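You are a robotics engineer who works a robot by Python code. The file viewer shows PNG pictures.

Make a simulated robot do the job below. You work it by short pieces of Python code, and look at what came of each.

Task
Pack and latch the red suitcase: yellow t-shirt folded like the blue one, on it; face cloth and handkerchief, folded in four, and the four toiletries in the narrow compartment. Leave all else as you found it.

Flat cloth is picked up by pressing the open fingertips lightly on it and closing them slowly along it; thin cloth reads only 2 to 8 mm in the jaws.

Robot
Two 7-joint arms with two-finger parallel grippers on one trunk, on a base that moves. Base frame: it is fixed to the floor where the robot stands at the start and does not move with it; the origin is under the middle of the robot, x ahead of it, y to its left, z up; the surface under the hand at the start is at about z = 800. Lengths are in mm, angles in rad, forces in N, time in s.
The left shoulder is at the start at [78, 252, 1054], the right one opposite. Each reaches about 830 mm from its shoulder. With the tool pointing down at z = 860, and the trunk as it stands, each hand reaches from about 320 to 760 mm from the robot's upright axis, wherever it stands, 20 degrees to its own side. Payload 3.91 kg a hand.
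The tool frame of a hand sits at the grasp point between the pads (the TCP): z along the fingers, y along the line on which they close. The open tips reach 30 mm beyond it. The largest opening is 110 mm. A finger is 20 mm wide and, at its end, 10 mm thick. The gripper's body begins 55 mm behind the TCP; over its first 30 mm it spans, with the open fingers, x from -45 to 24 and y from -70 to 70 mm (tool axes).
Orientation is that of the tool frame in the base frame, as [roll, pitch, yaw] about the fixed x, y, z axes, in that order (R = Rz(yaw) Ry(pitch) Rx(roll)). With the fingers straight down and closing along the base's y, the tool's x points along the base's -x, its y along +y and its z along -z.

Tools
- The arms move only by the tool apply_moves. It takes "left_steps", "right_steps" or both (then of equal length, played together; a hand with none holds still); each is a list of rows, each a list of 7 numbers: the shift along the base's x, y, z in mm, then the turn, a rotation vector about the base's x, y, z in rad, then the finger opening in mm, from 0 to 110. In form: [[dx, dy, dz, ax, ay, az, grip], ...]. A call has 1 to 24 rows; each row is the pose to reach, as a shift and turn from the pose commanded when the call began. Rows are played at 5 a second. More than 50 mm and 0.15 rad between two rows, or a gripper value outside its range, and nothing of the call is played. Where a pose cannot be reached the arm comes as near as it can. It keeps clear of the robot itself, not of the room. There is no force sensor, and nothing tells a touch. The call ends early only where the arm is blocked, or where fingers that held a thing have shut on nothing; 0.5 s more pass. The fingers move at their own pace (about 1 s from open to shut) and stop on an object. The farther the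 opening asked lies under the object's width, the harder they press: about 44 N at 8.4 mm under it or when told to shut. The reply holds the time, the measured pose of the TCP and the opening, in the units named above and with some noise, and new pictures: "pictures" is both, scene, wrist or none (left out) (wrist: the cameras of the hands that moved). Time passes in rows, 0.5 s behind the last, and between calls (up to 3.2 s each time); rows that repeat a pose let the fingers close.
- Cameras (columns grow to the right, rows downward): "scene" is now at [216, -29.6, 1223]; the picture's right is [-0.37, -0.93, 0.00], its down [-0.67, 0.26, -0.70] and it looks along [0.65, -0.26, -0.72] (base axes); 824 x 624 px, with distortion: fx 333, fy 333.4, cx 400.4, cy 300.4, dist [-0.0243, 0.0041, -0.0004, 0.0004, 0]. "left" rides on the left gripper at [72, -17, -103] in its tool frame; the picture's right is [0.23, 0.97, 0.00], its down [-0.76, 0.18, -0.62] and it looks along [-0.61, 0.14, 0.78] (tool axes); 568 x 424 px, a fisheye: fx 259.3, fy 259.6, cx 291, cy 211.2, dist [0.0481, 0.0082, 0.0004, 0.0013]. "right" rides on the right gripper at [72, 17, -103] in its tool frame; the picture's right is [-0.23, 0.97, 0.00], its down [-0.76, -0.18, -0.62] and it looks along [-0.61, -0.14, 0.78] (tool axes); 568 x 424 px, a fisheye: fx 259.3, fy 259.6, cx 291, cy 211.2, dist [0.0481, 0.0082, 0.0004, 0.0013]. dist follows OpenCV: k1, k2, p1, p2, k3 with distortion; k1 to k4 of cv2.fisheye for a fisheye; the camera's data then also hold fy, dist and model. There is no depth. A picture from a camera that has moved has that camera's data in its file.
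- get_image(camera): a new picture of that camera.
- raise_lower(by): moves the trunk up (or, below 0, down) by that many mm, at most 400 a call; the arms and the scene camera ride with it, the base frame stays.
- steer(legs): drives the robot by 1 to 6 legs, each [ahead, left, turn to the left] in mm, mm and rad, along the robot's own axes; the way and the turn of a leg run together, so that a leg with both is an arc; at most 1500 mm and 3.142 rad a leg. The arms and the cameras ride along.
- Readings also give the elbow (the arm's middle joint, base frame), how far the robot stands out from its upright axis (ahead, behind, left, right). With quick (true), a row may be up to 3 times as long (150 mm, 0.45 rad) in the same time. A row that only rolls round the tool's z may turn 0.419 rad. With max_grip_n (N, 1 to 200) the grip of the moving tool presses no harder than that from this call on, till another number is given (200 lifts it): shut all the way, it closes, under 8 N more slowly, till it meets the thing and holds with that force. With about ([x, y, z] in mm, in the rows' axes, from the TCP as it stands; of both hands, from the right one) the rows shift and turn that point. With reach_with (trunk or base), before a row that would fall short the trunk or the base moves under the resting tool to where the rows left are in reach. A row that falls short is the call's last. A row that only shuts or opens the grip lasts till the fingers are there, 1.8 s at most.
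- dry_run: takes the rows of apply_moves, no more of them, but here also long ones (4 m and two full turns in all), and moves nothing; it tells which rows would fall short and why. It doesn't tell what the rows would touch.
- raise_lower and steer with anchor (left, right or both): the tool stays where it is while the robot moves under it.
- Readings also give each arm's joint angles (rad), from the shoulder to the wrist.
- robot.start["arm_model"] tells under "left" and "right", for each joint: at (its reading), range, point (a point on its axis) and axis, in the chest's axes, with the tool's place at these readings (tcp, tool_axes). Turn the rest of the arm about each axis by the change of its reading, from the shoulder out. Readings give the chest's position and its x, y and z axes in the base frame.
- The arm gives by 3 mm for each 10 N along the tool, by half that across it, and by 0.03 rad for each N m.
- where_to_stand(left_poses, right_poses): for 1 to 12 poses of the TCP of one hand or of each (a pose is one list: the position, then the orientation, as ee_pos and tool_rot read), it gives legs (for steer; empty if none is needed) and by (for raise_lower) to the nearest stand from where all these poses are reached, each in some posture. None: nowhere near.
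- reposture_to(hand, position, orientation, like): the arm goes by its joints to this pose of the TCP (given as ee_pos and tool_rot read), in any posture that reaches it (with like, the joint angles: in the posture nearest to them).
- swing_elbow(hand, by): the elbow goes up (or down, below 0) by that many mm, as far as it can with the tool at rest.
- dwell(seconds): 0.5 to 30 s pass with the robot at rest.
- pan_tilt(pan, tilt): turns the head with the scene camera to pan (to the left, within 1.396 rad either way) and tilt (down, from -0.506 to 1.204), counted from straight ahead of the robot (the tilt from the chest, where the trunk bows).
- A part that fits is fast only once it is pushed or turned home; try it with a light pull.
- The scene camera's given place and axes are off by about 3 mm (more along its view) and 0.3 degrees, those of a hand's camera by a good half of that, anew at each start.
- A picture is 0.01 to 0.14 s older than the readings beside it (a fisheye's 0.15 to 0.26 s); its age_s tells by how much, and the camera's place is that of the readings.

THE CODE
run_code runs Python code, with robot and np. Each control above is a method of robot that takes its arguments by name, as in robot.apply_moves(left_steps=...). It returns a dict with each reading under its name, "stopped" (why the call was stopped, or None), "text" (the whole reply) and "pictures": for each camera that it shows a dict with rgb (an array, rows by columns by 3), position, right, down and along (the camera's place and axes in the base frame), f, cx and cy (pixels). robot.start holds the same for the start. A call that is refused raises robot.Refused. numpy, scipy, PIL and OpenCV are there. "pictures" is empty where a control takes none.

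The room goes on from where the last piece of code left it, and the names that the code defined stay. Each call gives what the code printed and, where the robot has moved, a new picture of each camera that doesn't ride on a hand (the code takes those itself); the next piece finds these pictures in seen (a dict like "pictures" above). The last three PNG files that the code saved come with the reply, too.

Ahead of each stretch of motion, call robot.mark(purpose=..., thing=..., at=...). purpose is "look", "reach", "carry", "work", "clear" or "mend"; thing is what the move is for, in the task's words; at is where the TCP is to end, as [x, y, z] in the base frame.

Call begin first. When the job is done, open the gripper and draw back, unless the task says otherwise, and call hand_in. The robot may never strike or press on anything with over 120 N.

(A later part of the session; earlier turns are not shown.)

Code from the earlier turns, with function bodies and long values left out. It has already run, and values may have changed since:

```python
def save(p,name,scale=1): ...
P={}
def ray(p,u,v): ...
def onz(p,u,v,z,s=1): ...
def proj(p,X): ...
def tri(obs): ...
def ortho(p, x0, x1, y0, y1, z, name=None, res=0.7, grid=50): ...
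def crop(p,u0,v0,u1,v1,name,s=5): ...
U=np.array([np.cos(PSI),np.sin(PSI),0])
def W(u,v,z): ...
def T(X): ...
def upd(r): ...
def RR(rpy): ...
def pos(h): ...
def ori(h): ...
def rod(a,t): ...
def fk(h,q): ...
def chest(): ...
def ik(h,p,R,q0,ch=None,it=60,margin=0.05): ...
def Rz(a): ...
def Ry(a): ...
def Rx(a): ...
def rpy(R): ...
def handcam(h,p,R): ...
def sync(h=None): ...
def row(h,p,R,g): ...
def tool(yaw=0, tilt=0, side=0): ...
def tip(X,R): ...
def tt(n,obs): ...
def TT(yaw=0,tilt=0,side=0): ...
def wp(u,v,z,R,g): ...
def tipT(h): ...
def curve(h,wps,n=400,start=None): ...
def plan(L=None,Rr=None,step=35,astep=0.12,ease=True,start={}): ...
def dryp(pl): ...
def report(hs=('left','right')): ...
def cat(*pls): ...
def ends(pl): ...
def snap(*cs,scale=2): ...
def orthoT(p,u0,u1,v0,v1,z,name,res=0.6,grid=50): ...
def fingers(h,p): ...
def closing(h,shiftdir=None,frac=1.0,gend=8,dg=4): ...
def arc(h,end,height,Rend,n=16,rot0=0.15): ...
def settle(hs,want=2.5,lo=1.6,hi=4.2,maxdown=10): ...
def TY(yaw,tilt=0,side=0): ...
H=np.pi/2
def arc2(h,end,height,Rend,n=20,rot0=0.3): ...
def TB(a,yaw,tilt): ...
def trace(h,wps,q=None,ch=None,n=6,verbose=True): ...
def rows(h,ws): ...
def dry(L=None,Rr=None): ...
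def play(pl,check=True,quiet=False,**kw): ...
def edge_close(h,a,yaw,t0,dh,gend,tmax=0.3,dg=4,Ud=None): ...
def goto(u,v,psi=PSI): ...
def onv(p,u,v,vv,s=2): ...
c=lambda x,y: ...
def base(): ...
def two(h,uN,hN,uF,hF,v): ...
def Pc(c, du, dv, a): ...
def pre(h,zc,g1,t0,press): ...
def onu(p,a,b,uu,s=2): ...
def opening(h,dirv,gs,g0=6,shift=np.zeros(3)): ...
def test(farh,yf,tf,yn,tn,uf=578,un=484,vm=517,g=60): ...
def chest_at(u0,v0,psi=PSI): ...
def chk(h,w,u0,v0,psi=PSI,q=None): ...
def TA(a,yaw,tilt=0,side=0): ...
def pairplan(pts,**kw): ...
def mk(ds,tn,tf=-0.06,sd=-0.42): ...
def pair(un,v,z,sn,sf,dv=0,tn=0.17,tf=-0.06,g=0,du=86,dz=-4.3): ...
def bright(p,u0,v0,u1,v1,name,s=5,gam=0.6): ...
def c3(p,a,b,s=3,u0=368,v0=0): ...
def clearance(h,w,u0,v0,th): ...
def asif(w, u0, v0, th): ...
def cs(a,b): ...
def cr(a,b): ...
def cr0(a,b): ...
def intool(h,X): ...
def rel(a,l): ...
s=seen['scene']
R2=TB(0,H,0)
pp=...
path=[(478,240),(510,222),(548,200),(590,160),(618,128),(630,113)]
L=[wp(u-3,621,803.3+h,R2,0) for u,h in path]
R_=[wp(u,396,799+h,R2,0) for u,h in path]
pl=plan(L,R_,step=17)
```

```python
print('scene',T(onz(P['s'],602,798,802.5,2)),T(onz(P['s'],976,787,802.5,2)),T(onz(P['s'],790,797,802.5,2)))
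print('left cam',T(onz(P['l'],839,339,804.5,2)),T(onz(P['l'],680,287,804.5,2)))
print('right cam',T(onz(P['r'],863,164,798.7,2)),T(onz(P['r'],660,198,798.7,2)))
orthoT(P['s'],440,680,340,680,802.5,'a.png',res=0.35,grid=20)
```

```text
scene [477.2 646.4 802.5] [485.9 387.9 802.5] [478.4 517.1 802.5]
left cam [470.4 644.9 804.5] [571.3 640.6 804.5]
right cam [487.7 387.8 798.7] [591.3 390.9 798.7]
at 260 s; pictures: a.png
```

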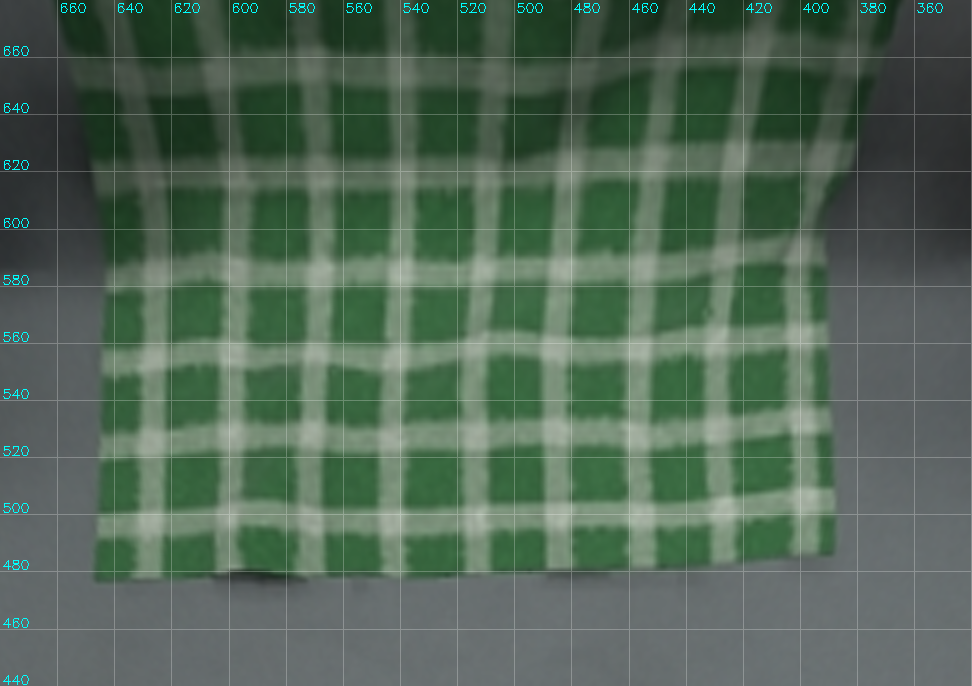

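```python
robot.mark(purpose='work',thing='handkerchief',at=W(494,627,840).tolist())
Rm=TB(0.03,H,0);Re=TB(0.05,H,0)
L=[wp(602,623,803.3+108,R2,0),wp(572,624,803.3+80,Rm,0),wp(530,626,803.3+42,Rm,0),wp(502,627,803.3+16,Re,0),wp(495,627,803.3+7,Re,0)]
R_=[wp(615,398,799+108,R2,0),wp(587,399,798.5+80,Rm,0),wp(546,400,798+42,Rm,0),wp(518,401,797.5+16,Re,0),wp(511,401.5,797.3+7,Re,0)]
pl=plan(L,R_,step=15);print(len(pl['left']))
if play(pl): snap('left','right','scene')
```

```text
13
left tip [495.1 626.8 810.7] err [ 0.1 -0.1  0.4] [-0.002 -0.    -0.004] gap 2.1 q [2.22, 0.58, -1.75, 1.96, -1.56, 1.42, -0.15]
right tip [510.3 401.3 804.8] err [-0.7 -0.3  0.5] [ 0.003 -0.002 -0.006] gap 2.1 q [2.32, 0.52, -1.88, 1.89, 1.65, -1.31, -0.27]
pic l_151
pic r_152
pic s_153
at 263 s; pictures: scene, left.png, right.png, scene.png
```

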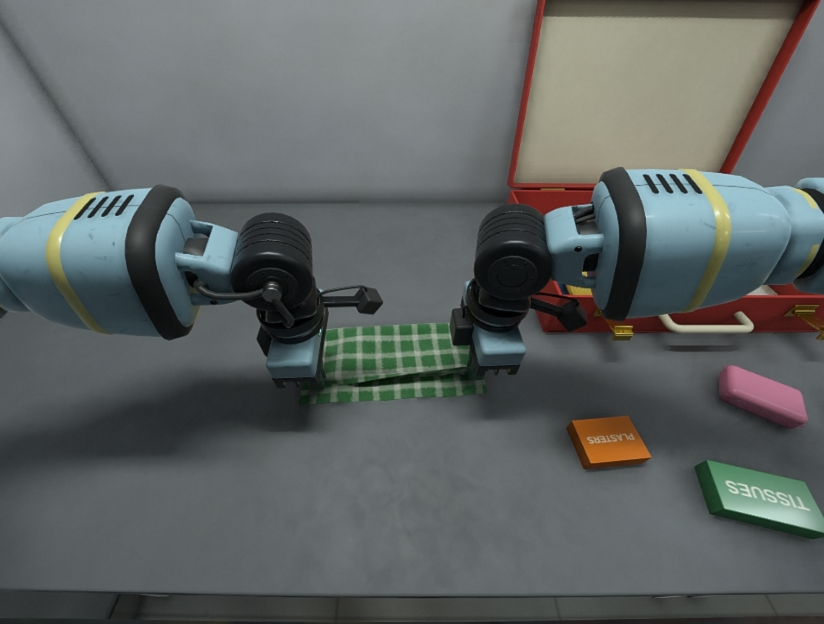

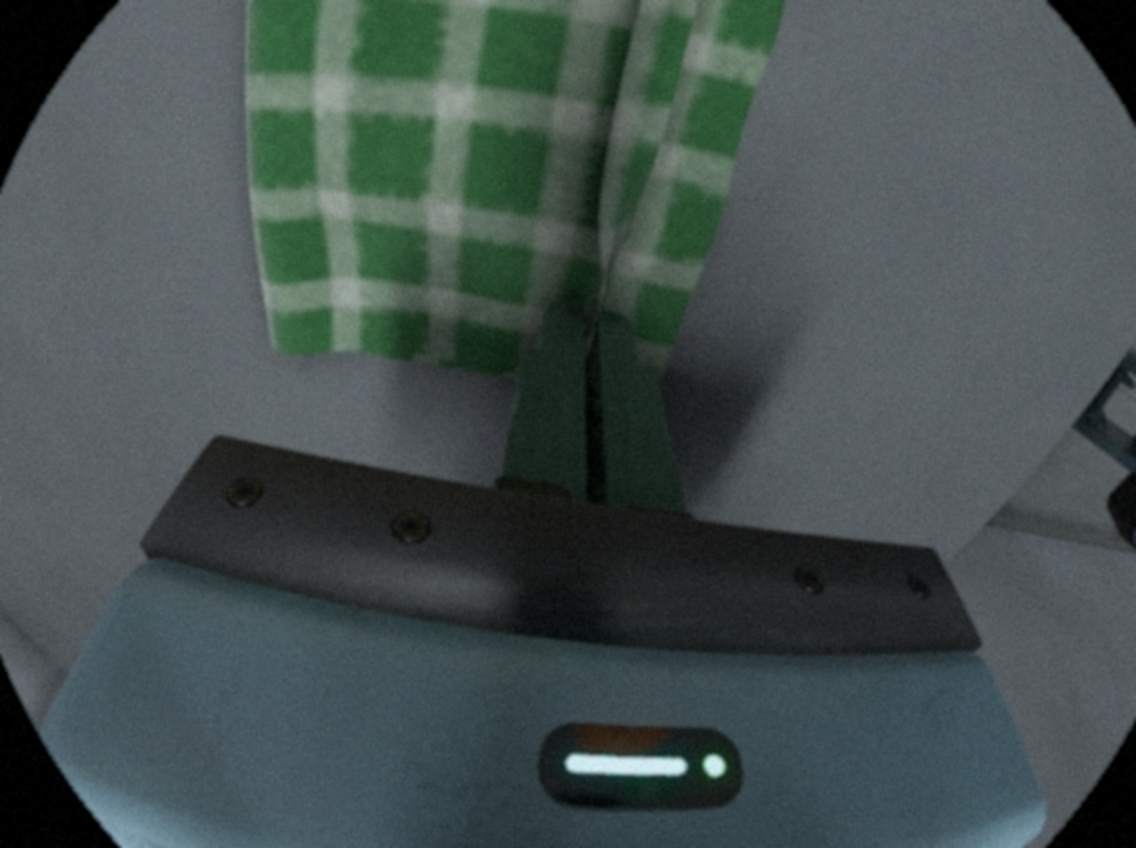

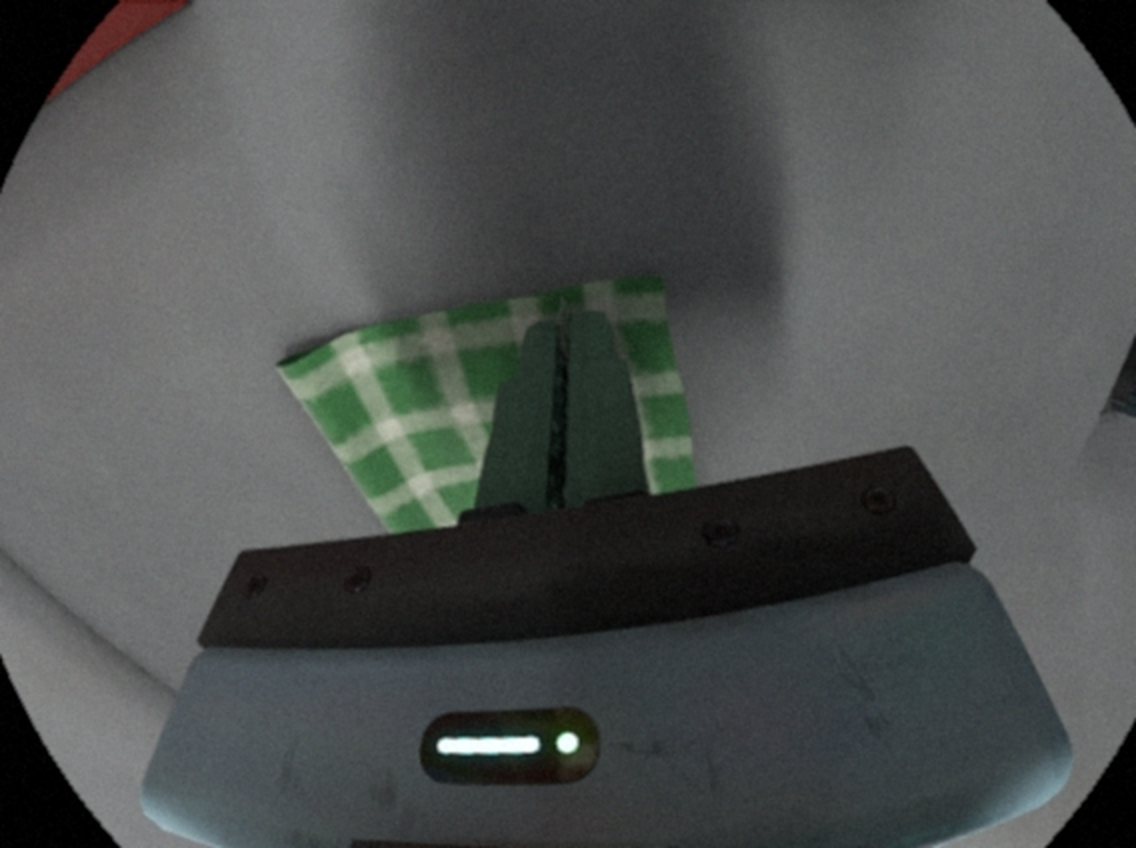

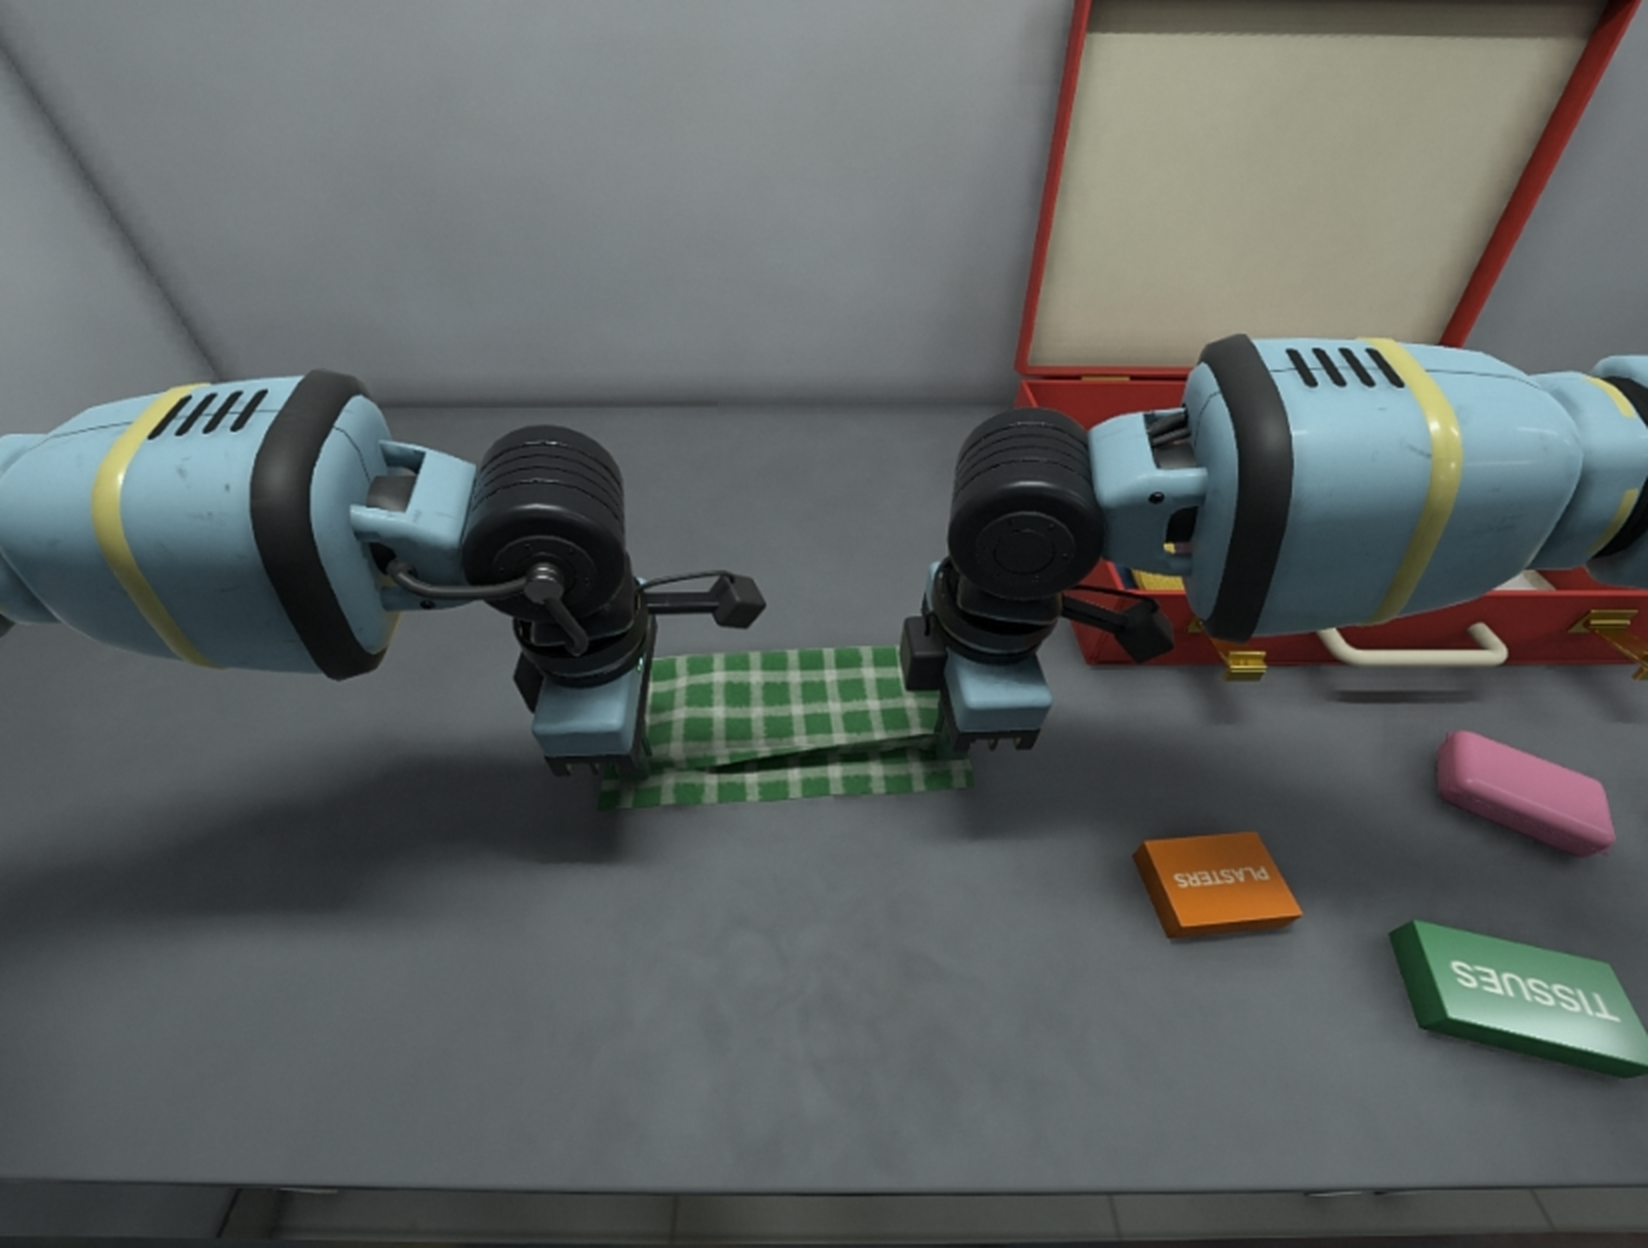

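```python
robot.mark(purpose='clear',thing='handkerchief',at=W(462,627,841).tolist())
pl={}
for h in('left','right'):
    pl[h]=opening(h,-U,[16,32,46],g0=2)+opening(h,-U,[56],g0=2,shift=-6*U)
play(pl,check=False)
snap('left','right','scene')
```

```text
left tip [462.6 625.4 810.5] err [ 0.4 -0.2  0.2] [-0.002 -0.003 -0.002] gap 56.1 q [2.25, 0.6, -1.76, 2.08, -1.56, 1.41, -0.05]
right tip [478.3 400.3 804.6] err [ 0.2 -0.   0.3] [ 0.004 -0.002  0.003] gap 55.9 q [2.34, 0.55, -1.89, 2.02, 1.64, -1.3, -0.19]
pic l_154
pic r_155
pic s_156
at 264 s; pictures: scene, left.png, right.png, scene.png
```

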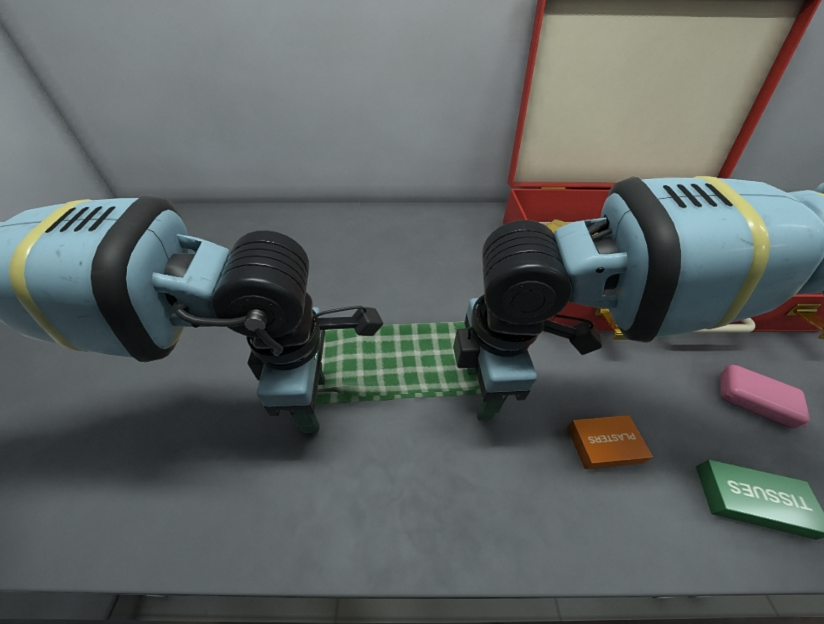

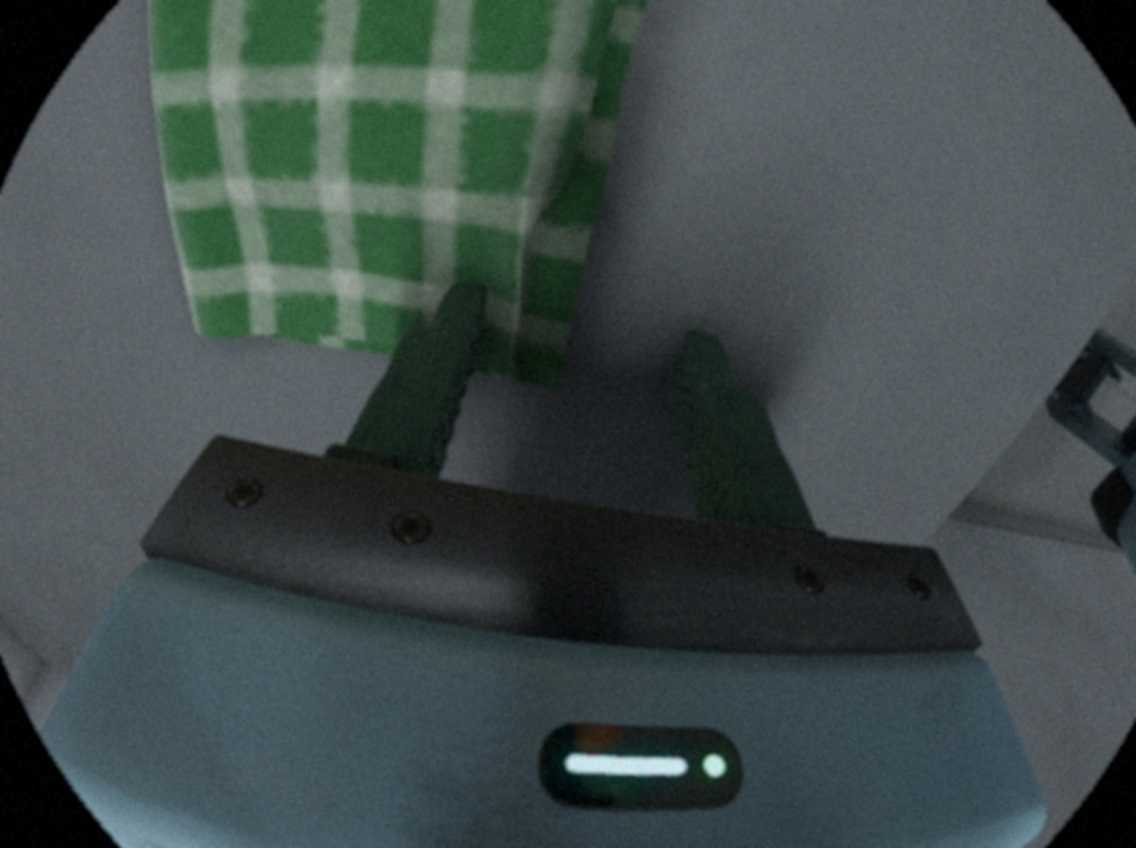

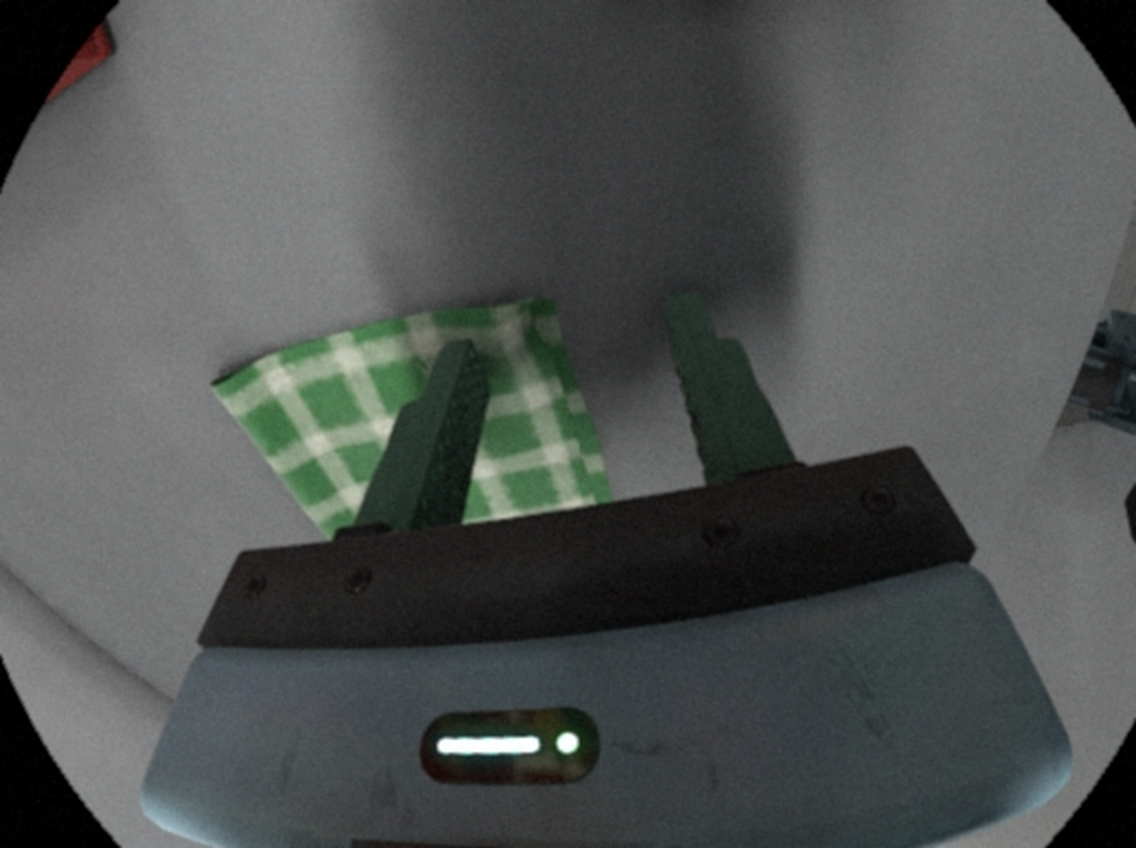

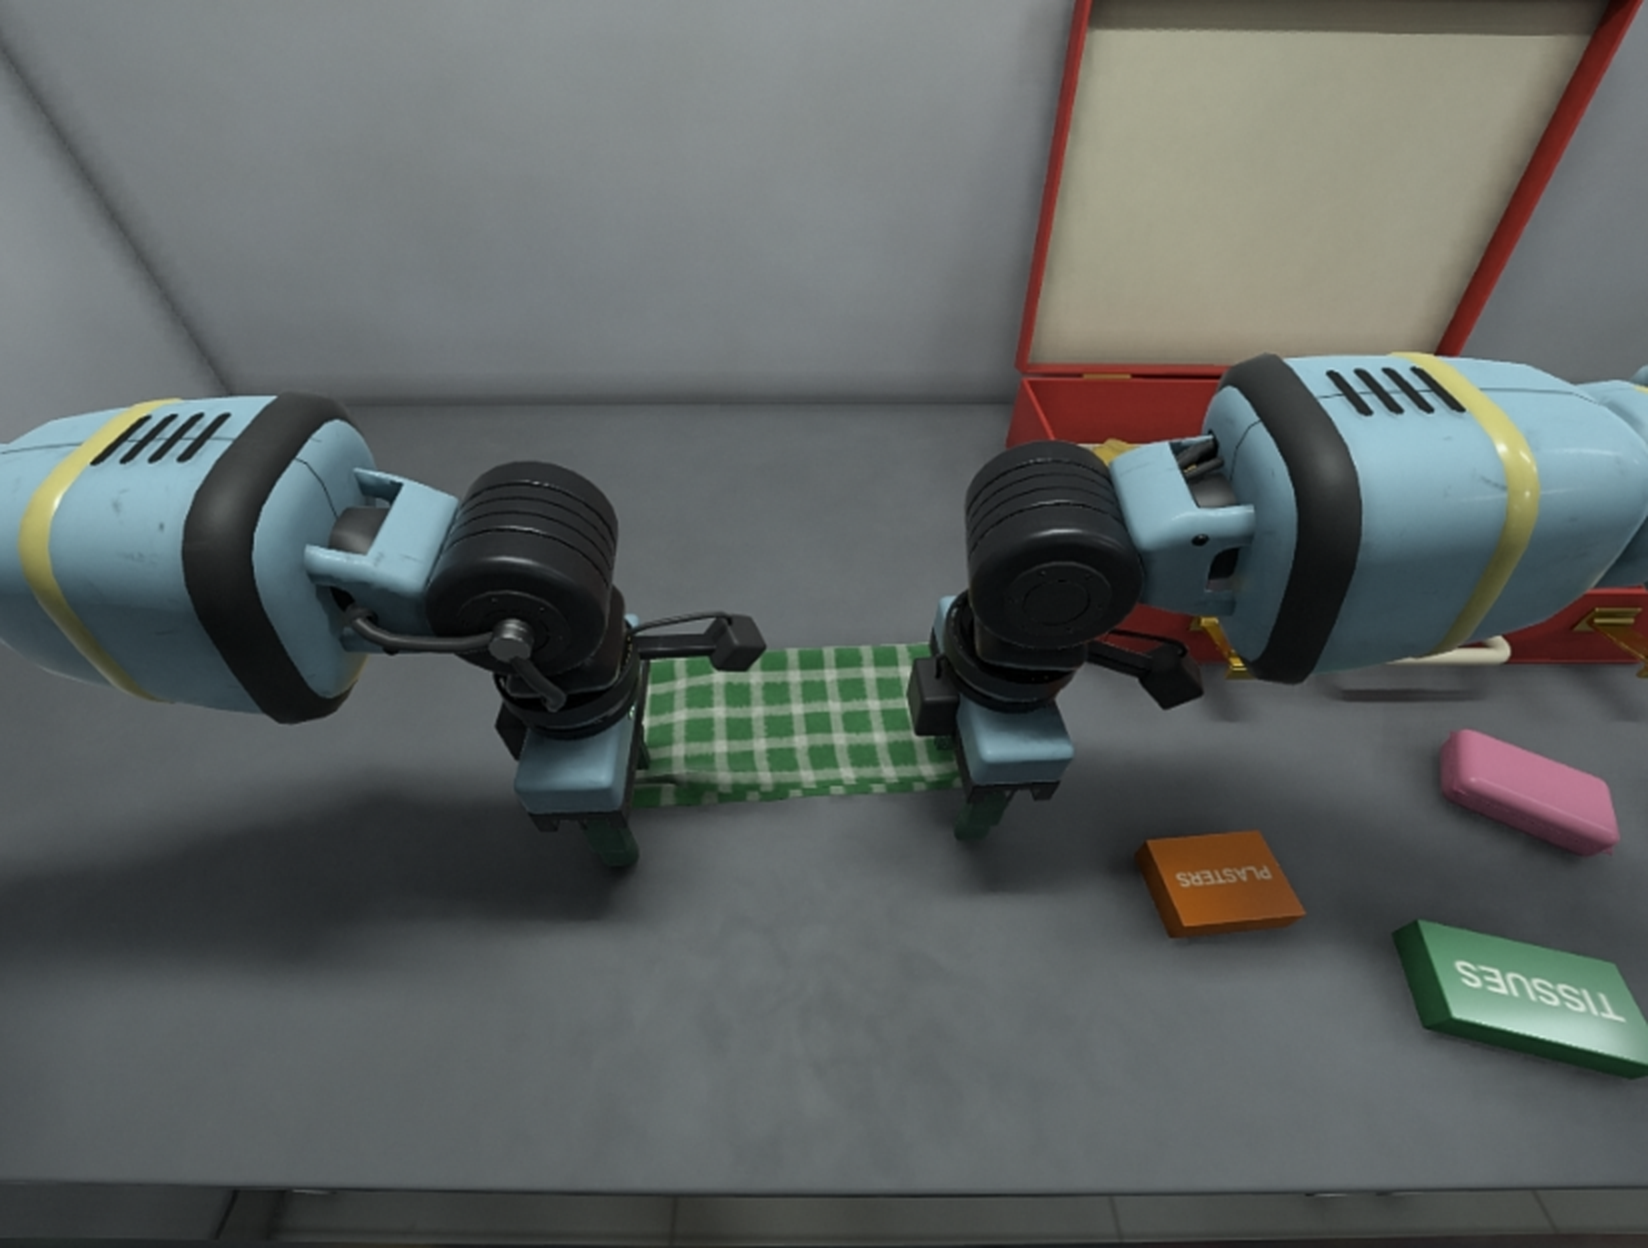

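```python
print('left cam bot',T(onz(P['l'],560,385,804.5,2)),'top',T(onz(P['l'],514,378,808,2)),'fold',T(onz(P['l'],198,334,807,2)))
print('right cam bot',T(onz(P['r'],554,299,798.7,2)),'top',T(onz(P['r'],530,298,801,2)),'fold',T(onz(P['r'],213,384,800,2)))
print('scene mid: bot',T(onz(P['s'],795,798,802.5,2)),'top',T(onz(P['s'],795,788,804,2)),'fold',T(onz(P['s'],795,648,805,2)))
bright(P['l'],200,0,340,210,'a.png',5,0.6)
bright(P['s'],310,315,490,410,'b.png',8,0.7)
```

```text
left cam bot [463.4 647.4 804.5] top [478.5 646.4 808. ] fold [591.7 657.6 807. ]
right cam bot [484.9 389.5 798.7] top [491.3 386.9 801. ] fold [617.  393.5 800. ]
scene mid: bot [477.3 513.6 802.5] top [484.  513.7 804. ] fold [609.3 514.6 805. ]
at 264 s; pictures: a.png, b.png
```

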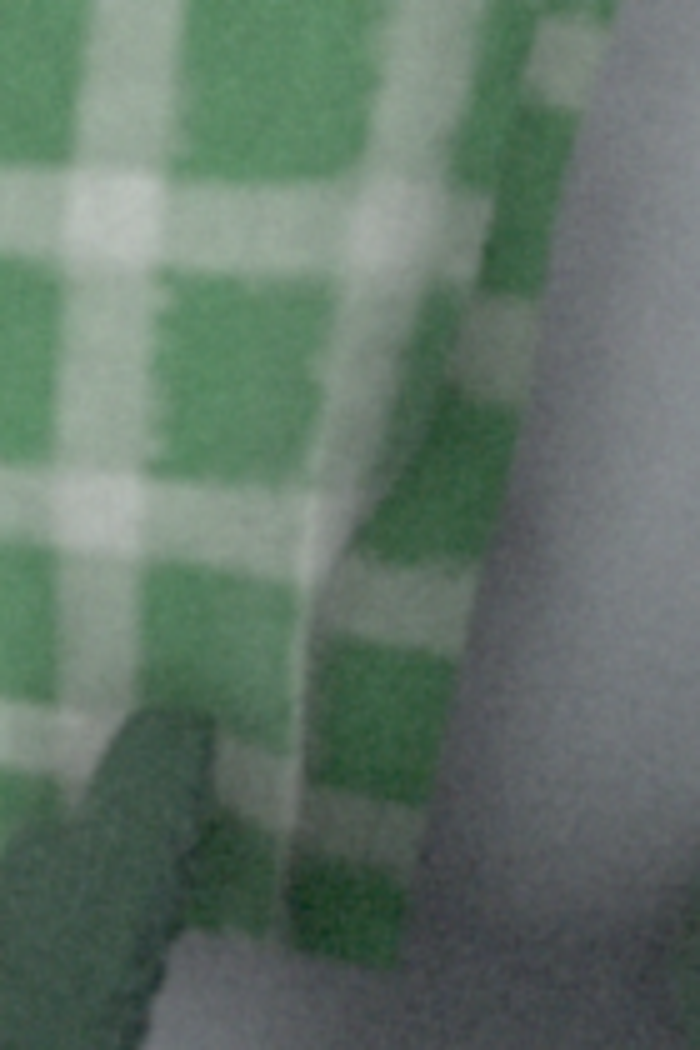

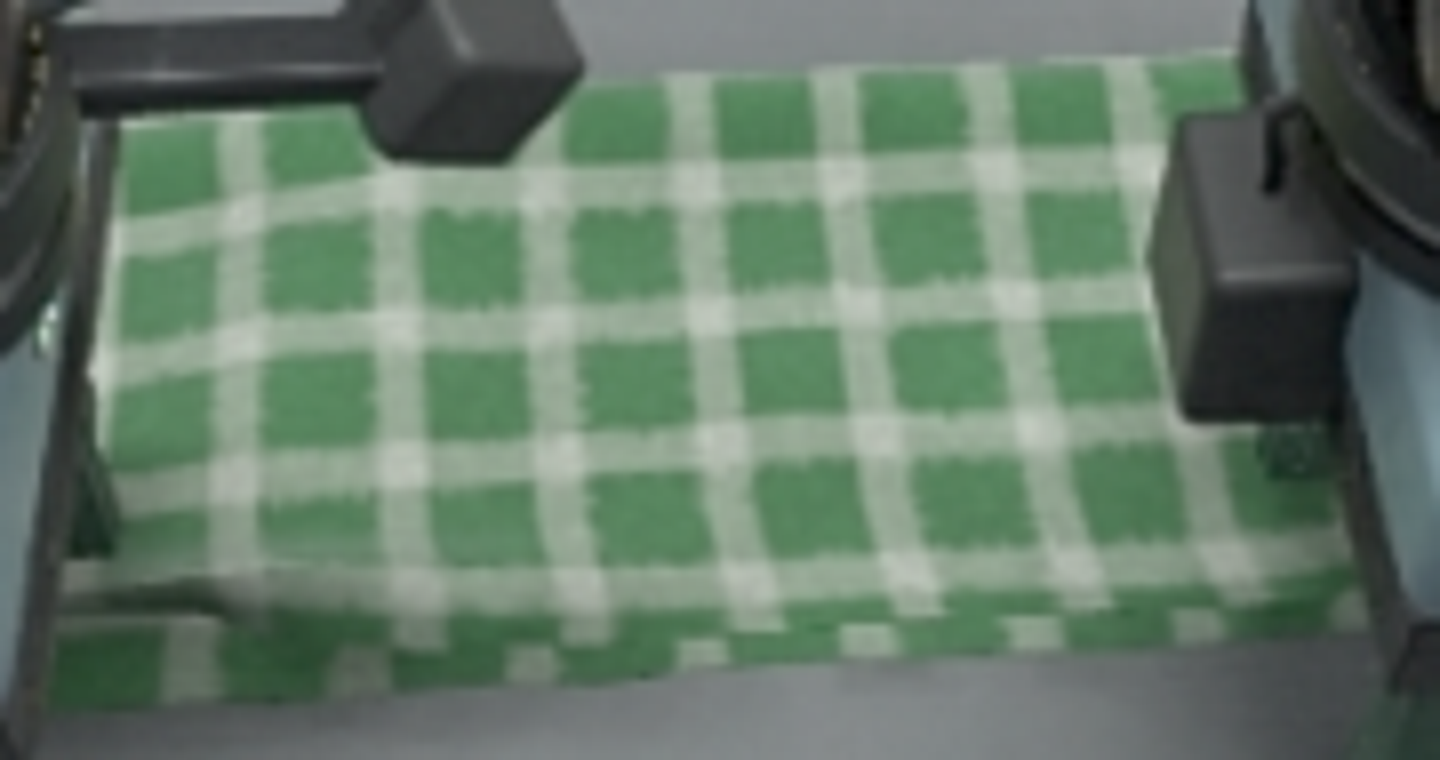

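```python
a2=0.07
RN=TA(a2,0,0.14);RF=TA(a2,np.pi,-0.05)
gN=(497,516.0);gF=(590,522.0)
robot.mark(purpose='reach',thing='handkerchief',at=W(*gN,865).tolist())
L=[wp(463,622,840,TY(H-0.15,0),56),wp(474,592,850,TY(H/2,0.08),54),wp(491,531,843,TA(a2,0.1,0.14),54),wp(*gN,832,RN,54)]
R_=[wp(488,402,835,TY(H+0.15,0),56),wp(570,440,845,TY(1.5*H,-0.03),54),wp(594,507,838,TA(a2,np.pi-0.1,-0.05),54),wp(*gF,827,RF,54)]
pl=plan(L,R_,step=30,astep=0.13);print(len(pl['left']))
if play(pl): snap('left','right')
```

```text
15
left tip [497.6 516.1 832.5] err [0.7 0.  0.5] [ 0.004  0.002 -0.001] gap 56.1 q [2.26, 0.26, -1.72, 1.85, -1.62, 1.44, -1.48]
right tip [589.7 522.7 826.9] err [-0.1  0.7 -0.1] [-0.     0.004 -0.001] gap 55.9 q [2.22, 0.09, -1.72, 1.24, 1.74, -1.48, -2.08]
pic l_157
pic r_158
at 268 s; pictures: scene, left.png, right.png
```

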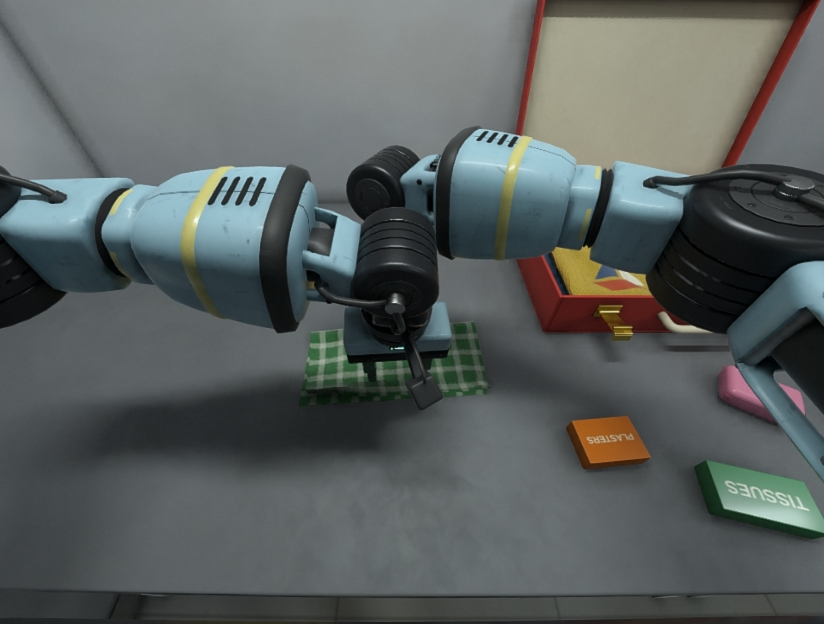

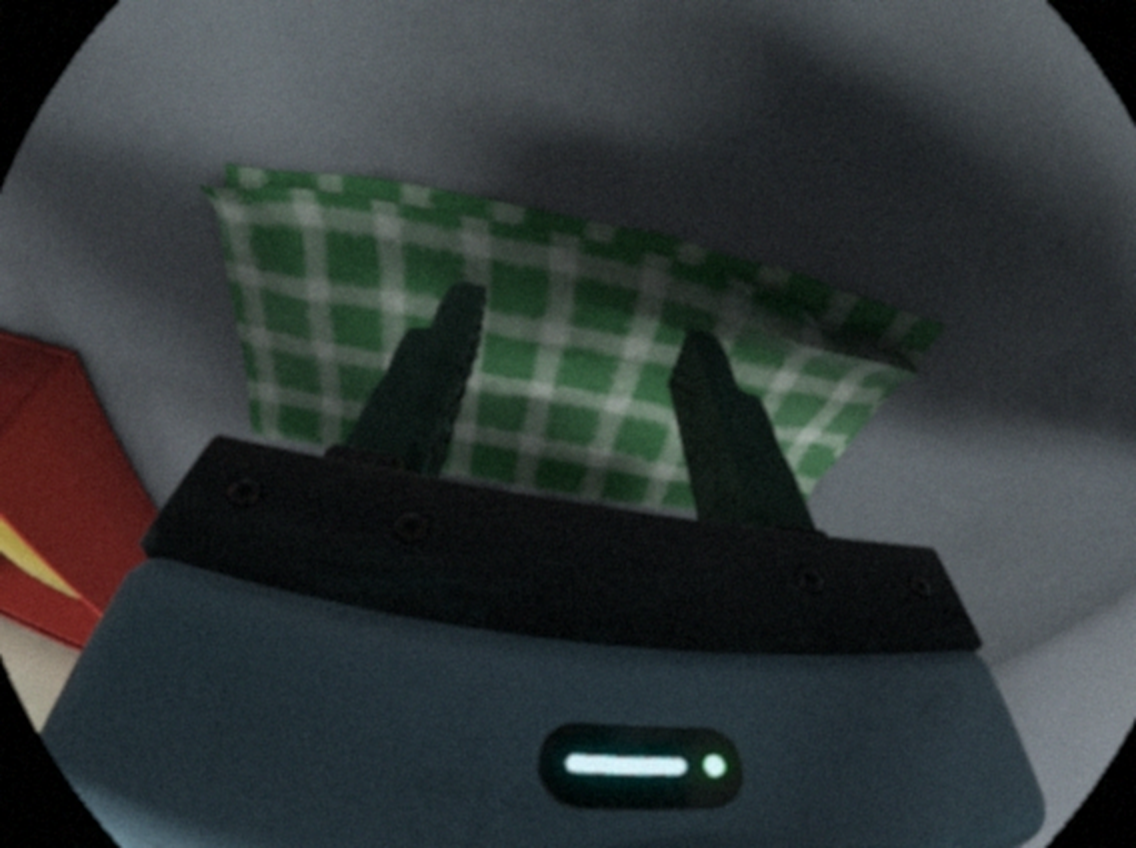

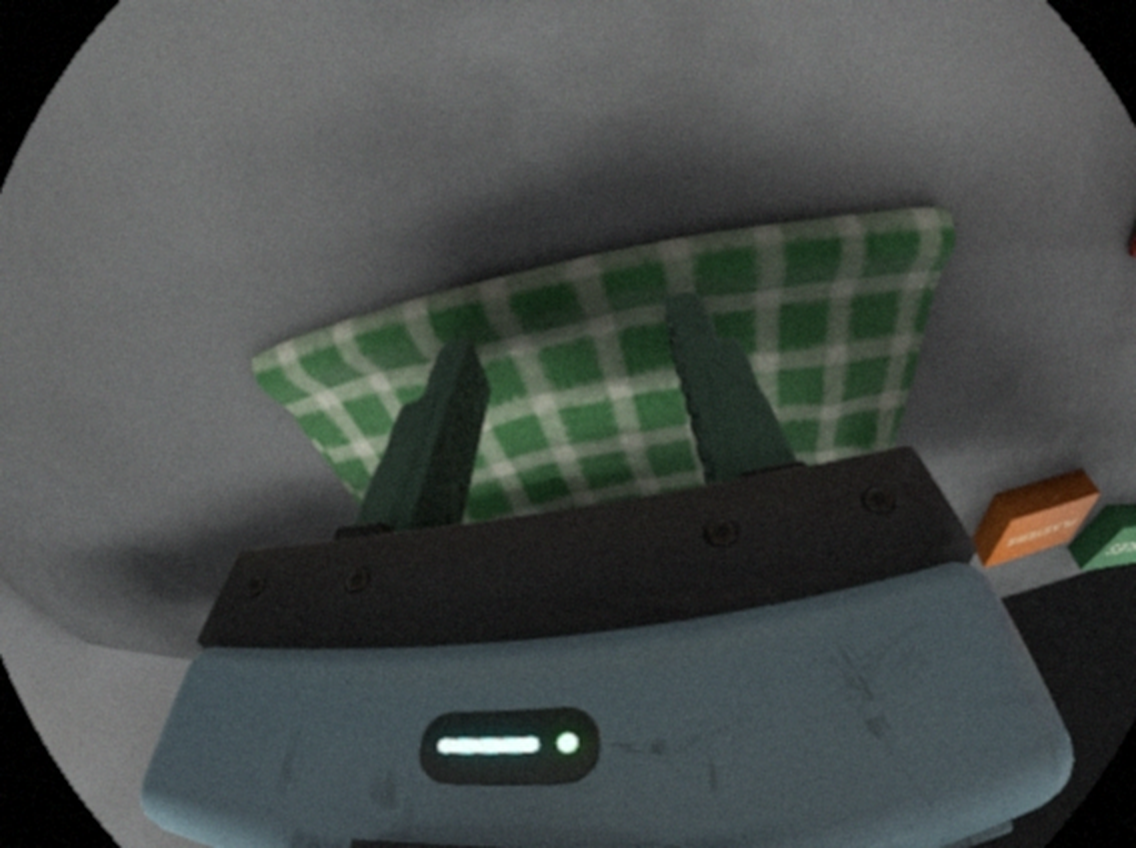

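```python
for n,(a,b),z in [('botR',(228,163),804.5),('topR',(201,186),808),('botL',(944,326),804.5),('topL',(917,372),808),('top mid',(570,234),806),('bot mid',(590,223),804.5),('5th stripe',(560,270),806)]:
    print('L',n,T(onz(P['l'],a,b,z,2)))
for n,(a,b),z in [('foldL',(250,361),800),('foldR',(952,210),800),('fold mid',(585,256),800),('5th',(600,315),800.5)]:
    print('R',n,T(onz(P['r'],a,b,z,2)))
```

```text
L botR [480.2 390.2 804.5]
L topR [488.3 380.8 808. ]
L botL [462.  651.3 804.5]
L topL [483.6 652.8 808. ]
L top mid [478.7 505.8 806. ]
L bot mid [473.9 510.7 804.5]
L 5th stripe [492.  506.3 806. ]
R foldL [589.3 658.8 800. ]
R foldR [609.3 389.4 800. ]
R fold mid [603.9 519.5 800. ]
R 5th [581.7 517.8 800.5]
at 268 s; pictures: none, as the robot has not moved
```

```python
gN=(494,512.5);gF=(589,519.5)
robot.mark(purpose='reach',thing='handkerchief',at=W(*gN,836).tolist())
pl={'left':[wp(*gN,z,RN,56) for z in(822,812,807,804.5)],'right':[wp(*gF,z,RF,56) for z in(816,806,801,797.7)]}
play(pl)
settle(['left','right'],want=3.0,lo=2.2)
robot.mark(purpose='work',thing='handkerchief',at=W(*gN,836).tolist())
pl={h:closing(h,None,dg=5) for h in('left','right')}
play(pl,check=False)
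snap('left','right')
```

```text
left tip [494.  512.3 806.5] err [ 0.1 -0.2  2. ] [0.002 0.002 0.003] gap 56.1 q [2.22, 0.24, -1.75, 1.85, -1.68, 1.41, -1.45]
right tip [588.6 519.4 798.7] err [-0.3 -0.1  1. ] [-0.001  0.002 -0.003] gap 55.9 q [2.19, 0.09, -1.77, 1.24, 1.73, -1.43, -2.08]
left tip [494.1 512.4 806.5] err [ 0.1 -0.2  3. ] [ 0.004 -0.     0.003] gap 56.1 q [2.22, 0.24, -1.75, 1.85, -1.68, 1.41, -1.45]
right tip [588.7 519.3 798.5] err [-0.3 -0.2  2.8] [-0.002  0.001 -0.003] gap 55.9 q [2.19, 0.09, -1.77, 1.24, 1.72, -1.43, -2.07]
left tip [494.1 512.3 806.7] err [-0.1 -0.3  3.2] [ 0.    -0.005  0.002] gap 3.1 q [2.22, 0.24, -1.75, 1.85, -1.68, 1.41, -1.45]
right tip [588.2 520.2 798.4] err [-0.8  0.7  2.7] [-0.001  0.001 -0.003] gap 2.5 q [2.19, 0.09, -1.76, 1.24, 1.72, -1.43, -2.07]
pic l_159
pic r_160
at 284 s; pictures: scene, left.png, right.png
```

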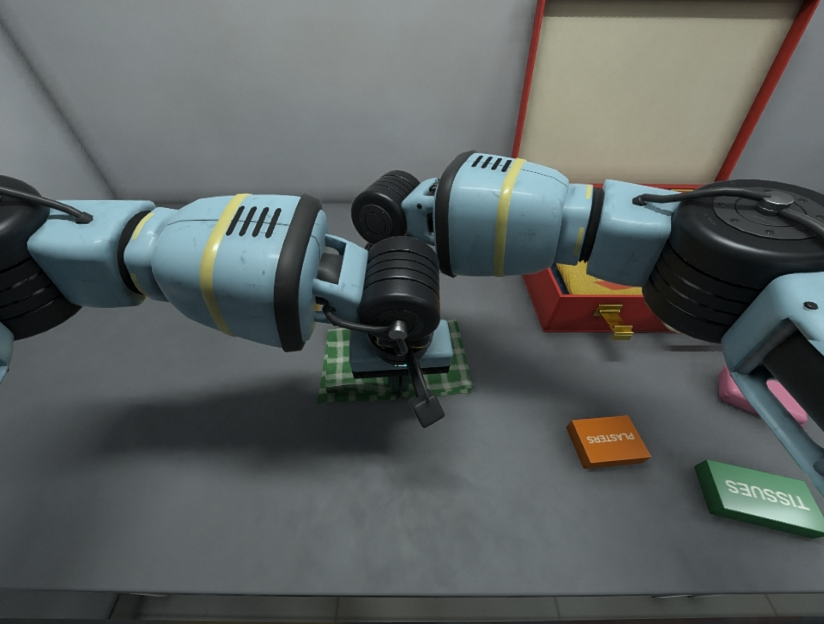

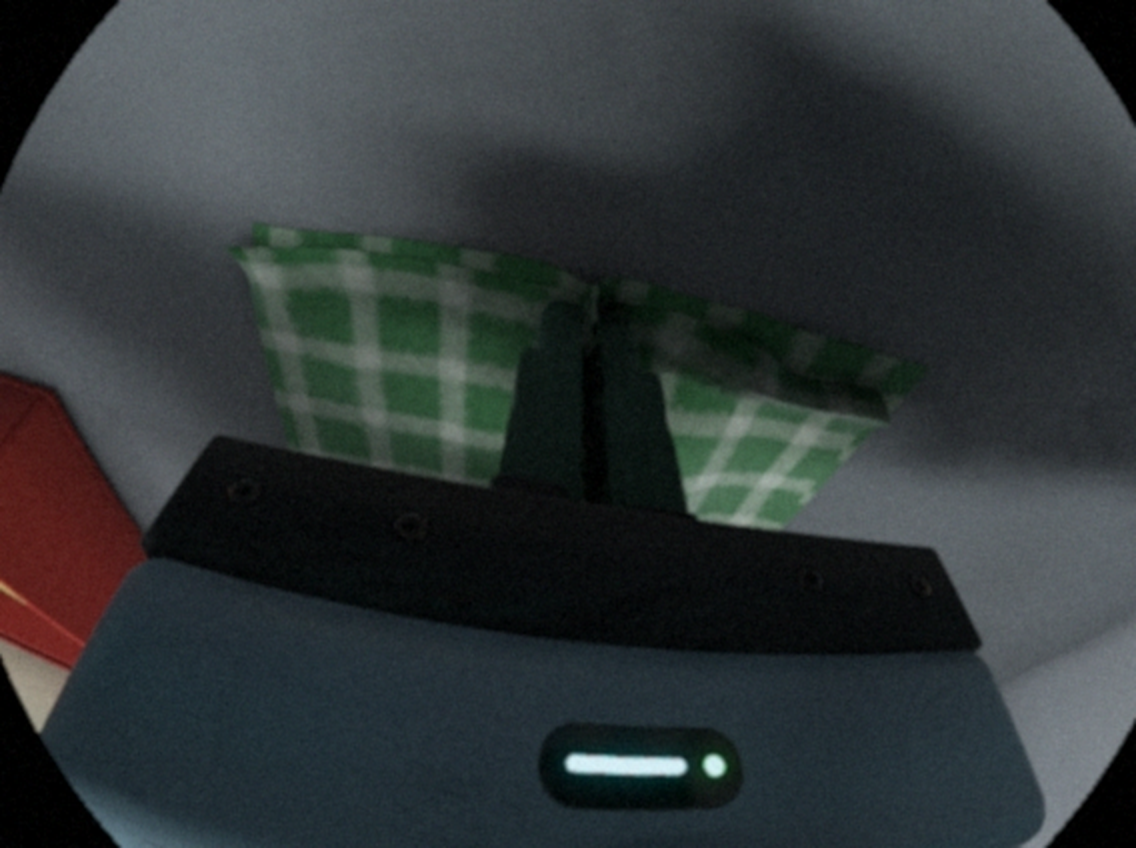

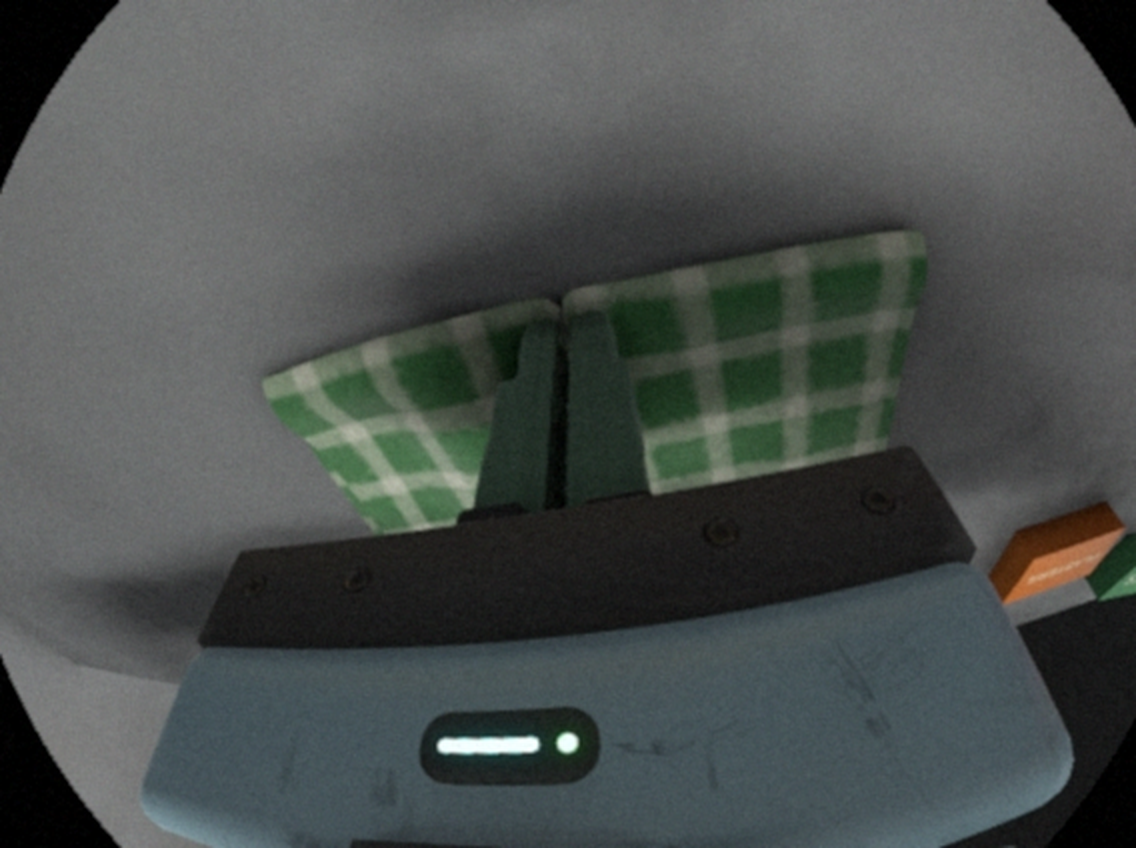

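```python
robot.mark(purpose='carry',thing='handkerchief',at=W(520,440,1062).tolist())
RN1=TA(0,0,0.15,-0.1);RF1=TA(0,np.pi,-0.05,-0.1)
L=[wp(495,513,868,RN,0),wp(499,508,945,TA(0.04,0,0.14),0),wp(525,440,1032,RN1,0)]
R_=[wp(589.5,519.5,861,RF,0),wp(594,512,938,TA(0.04,np.pi,-0.05),0),wp(620,440,1026,RF1,0)]
pl=plan(L,R_,step=24);print(len(pl['left']))
if play(pl): snap('left','right','scene');bright(P['s'],380,160,540,350,'scene.png',6,0.7)
```

```text
12
left tip [ 525.4  439.6 1032.7] err [ 0.5 -0.5  0.7] [0.001 0.003 0.002] gap 2.9 q [2.52, 0.06, -1.44, 1.43, -1.34, 1.64, -1.74]
right tip [ 620.2  439.6 1026.4] err [ 0.2 -0.5  0.4] [0.003 0.002 0.002] gap 2.3 q [2.52, 0.13, -1.62, 1.01, 1.87, -1.87, -2.25]
pic l_161
pic r_162
pic s_163
at 287 s; pictures: scene, left.png, right.png, scene.png
```

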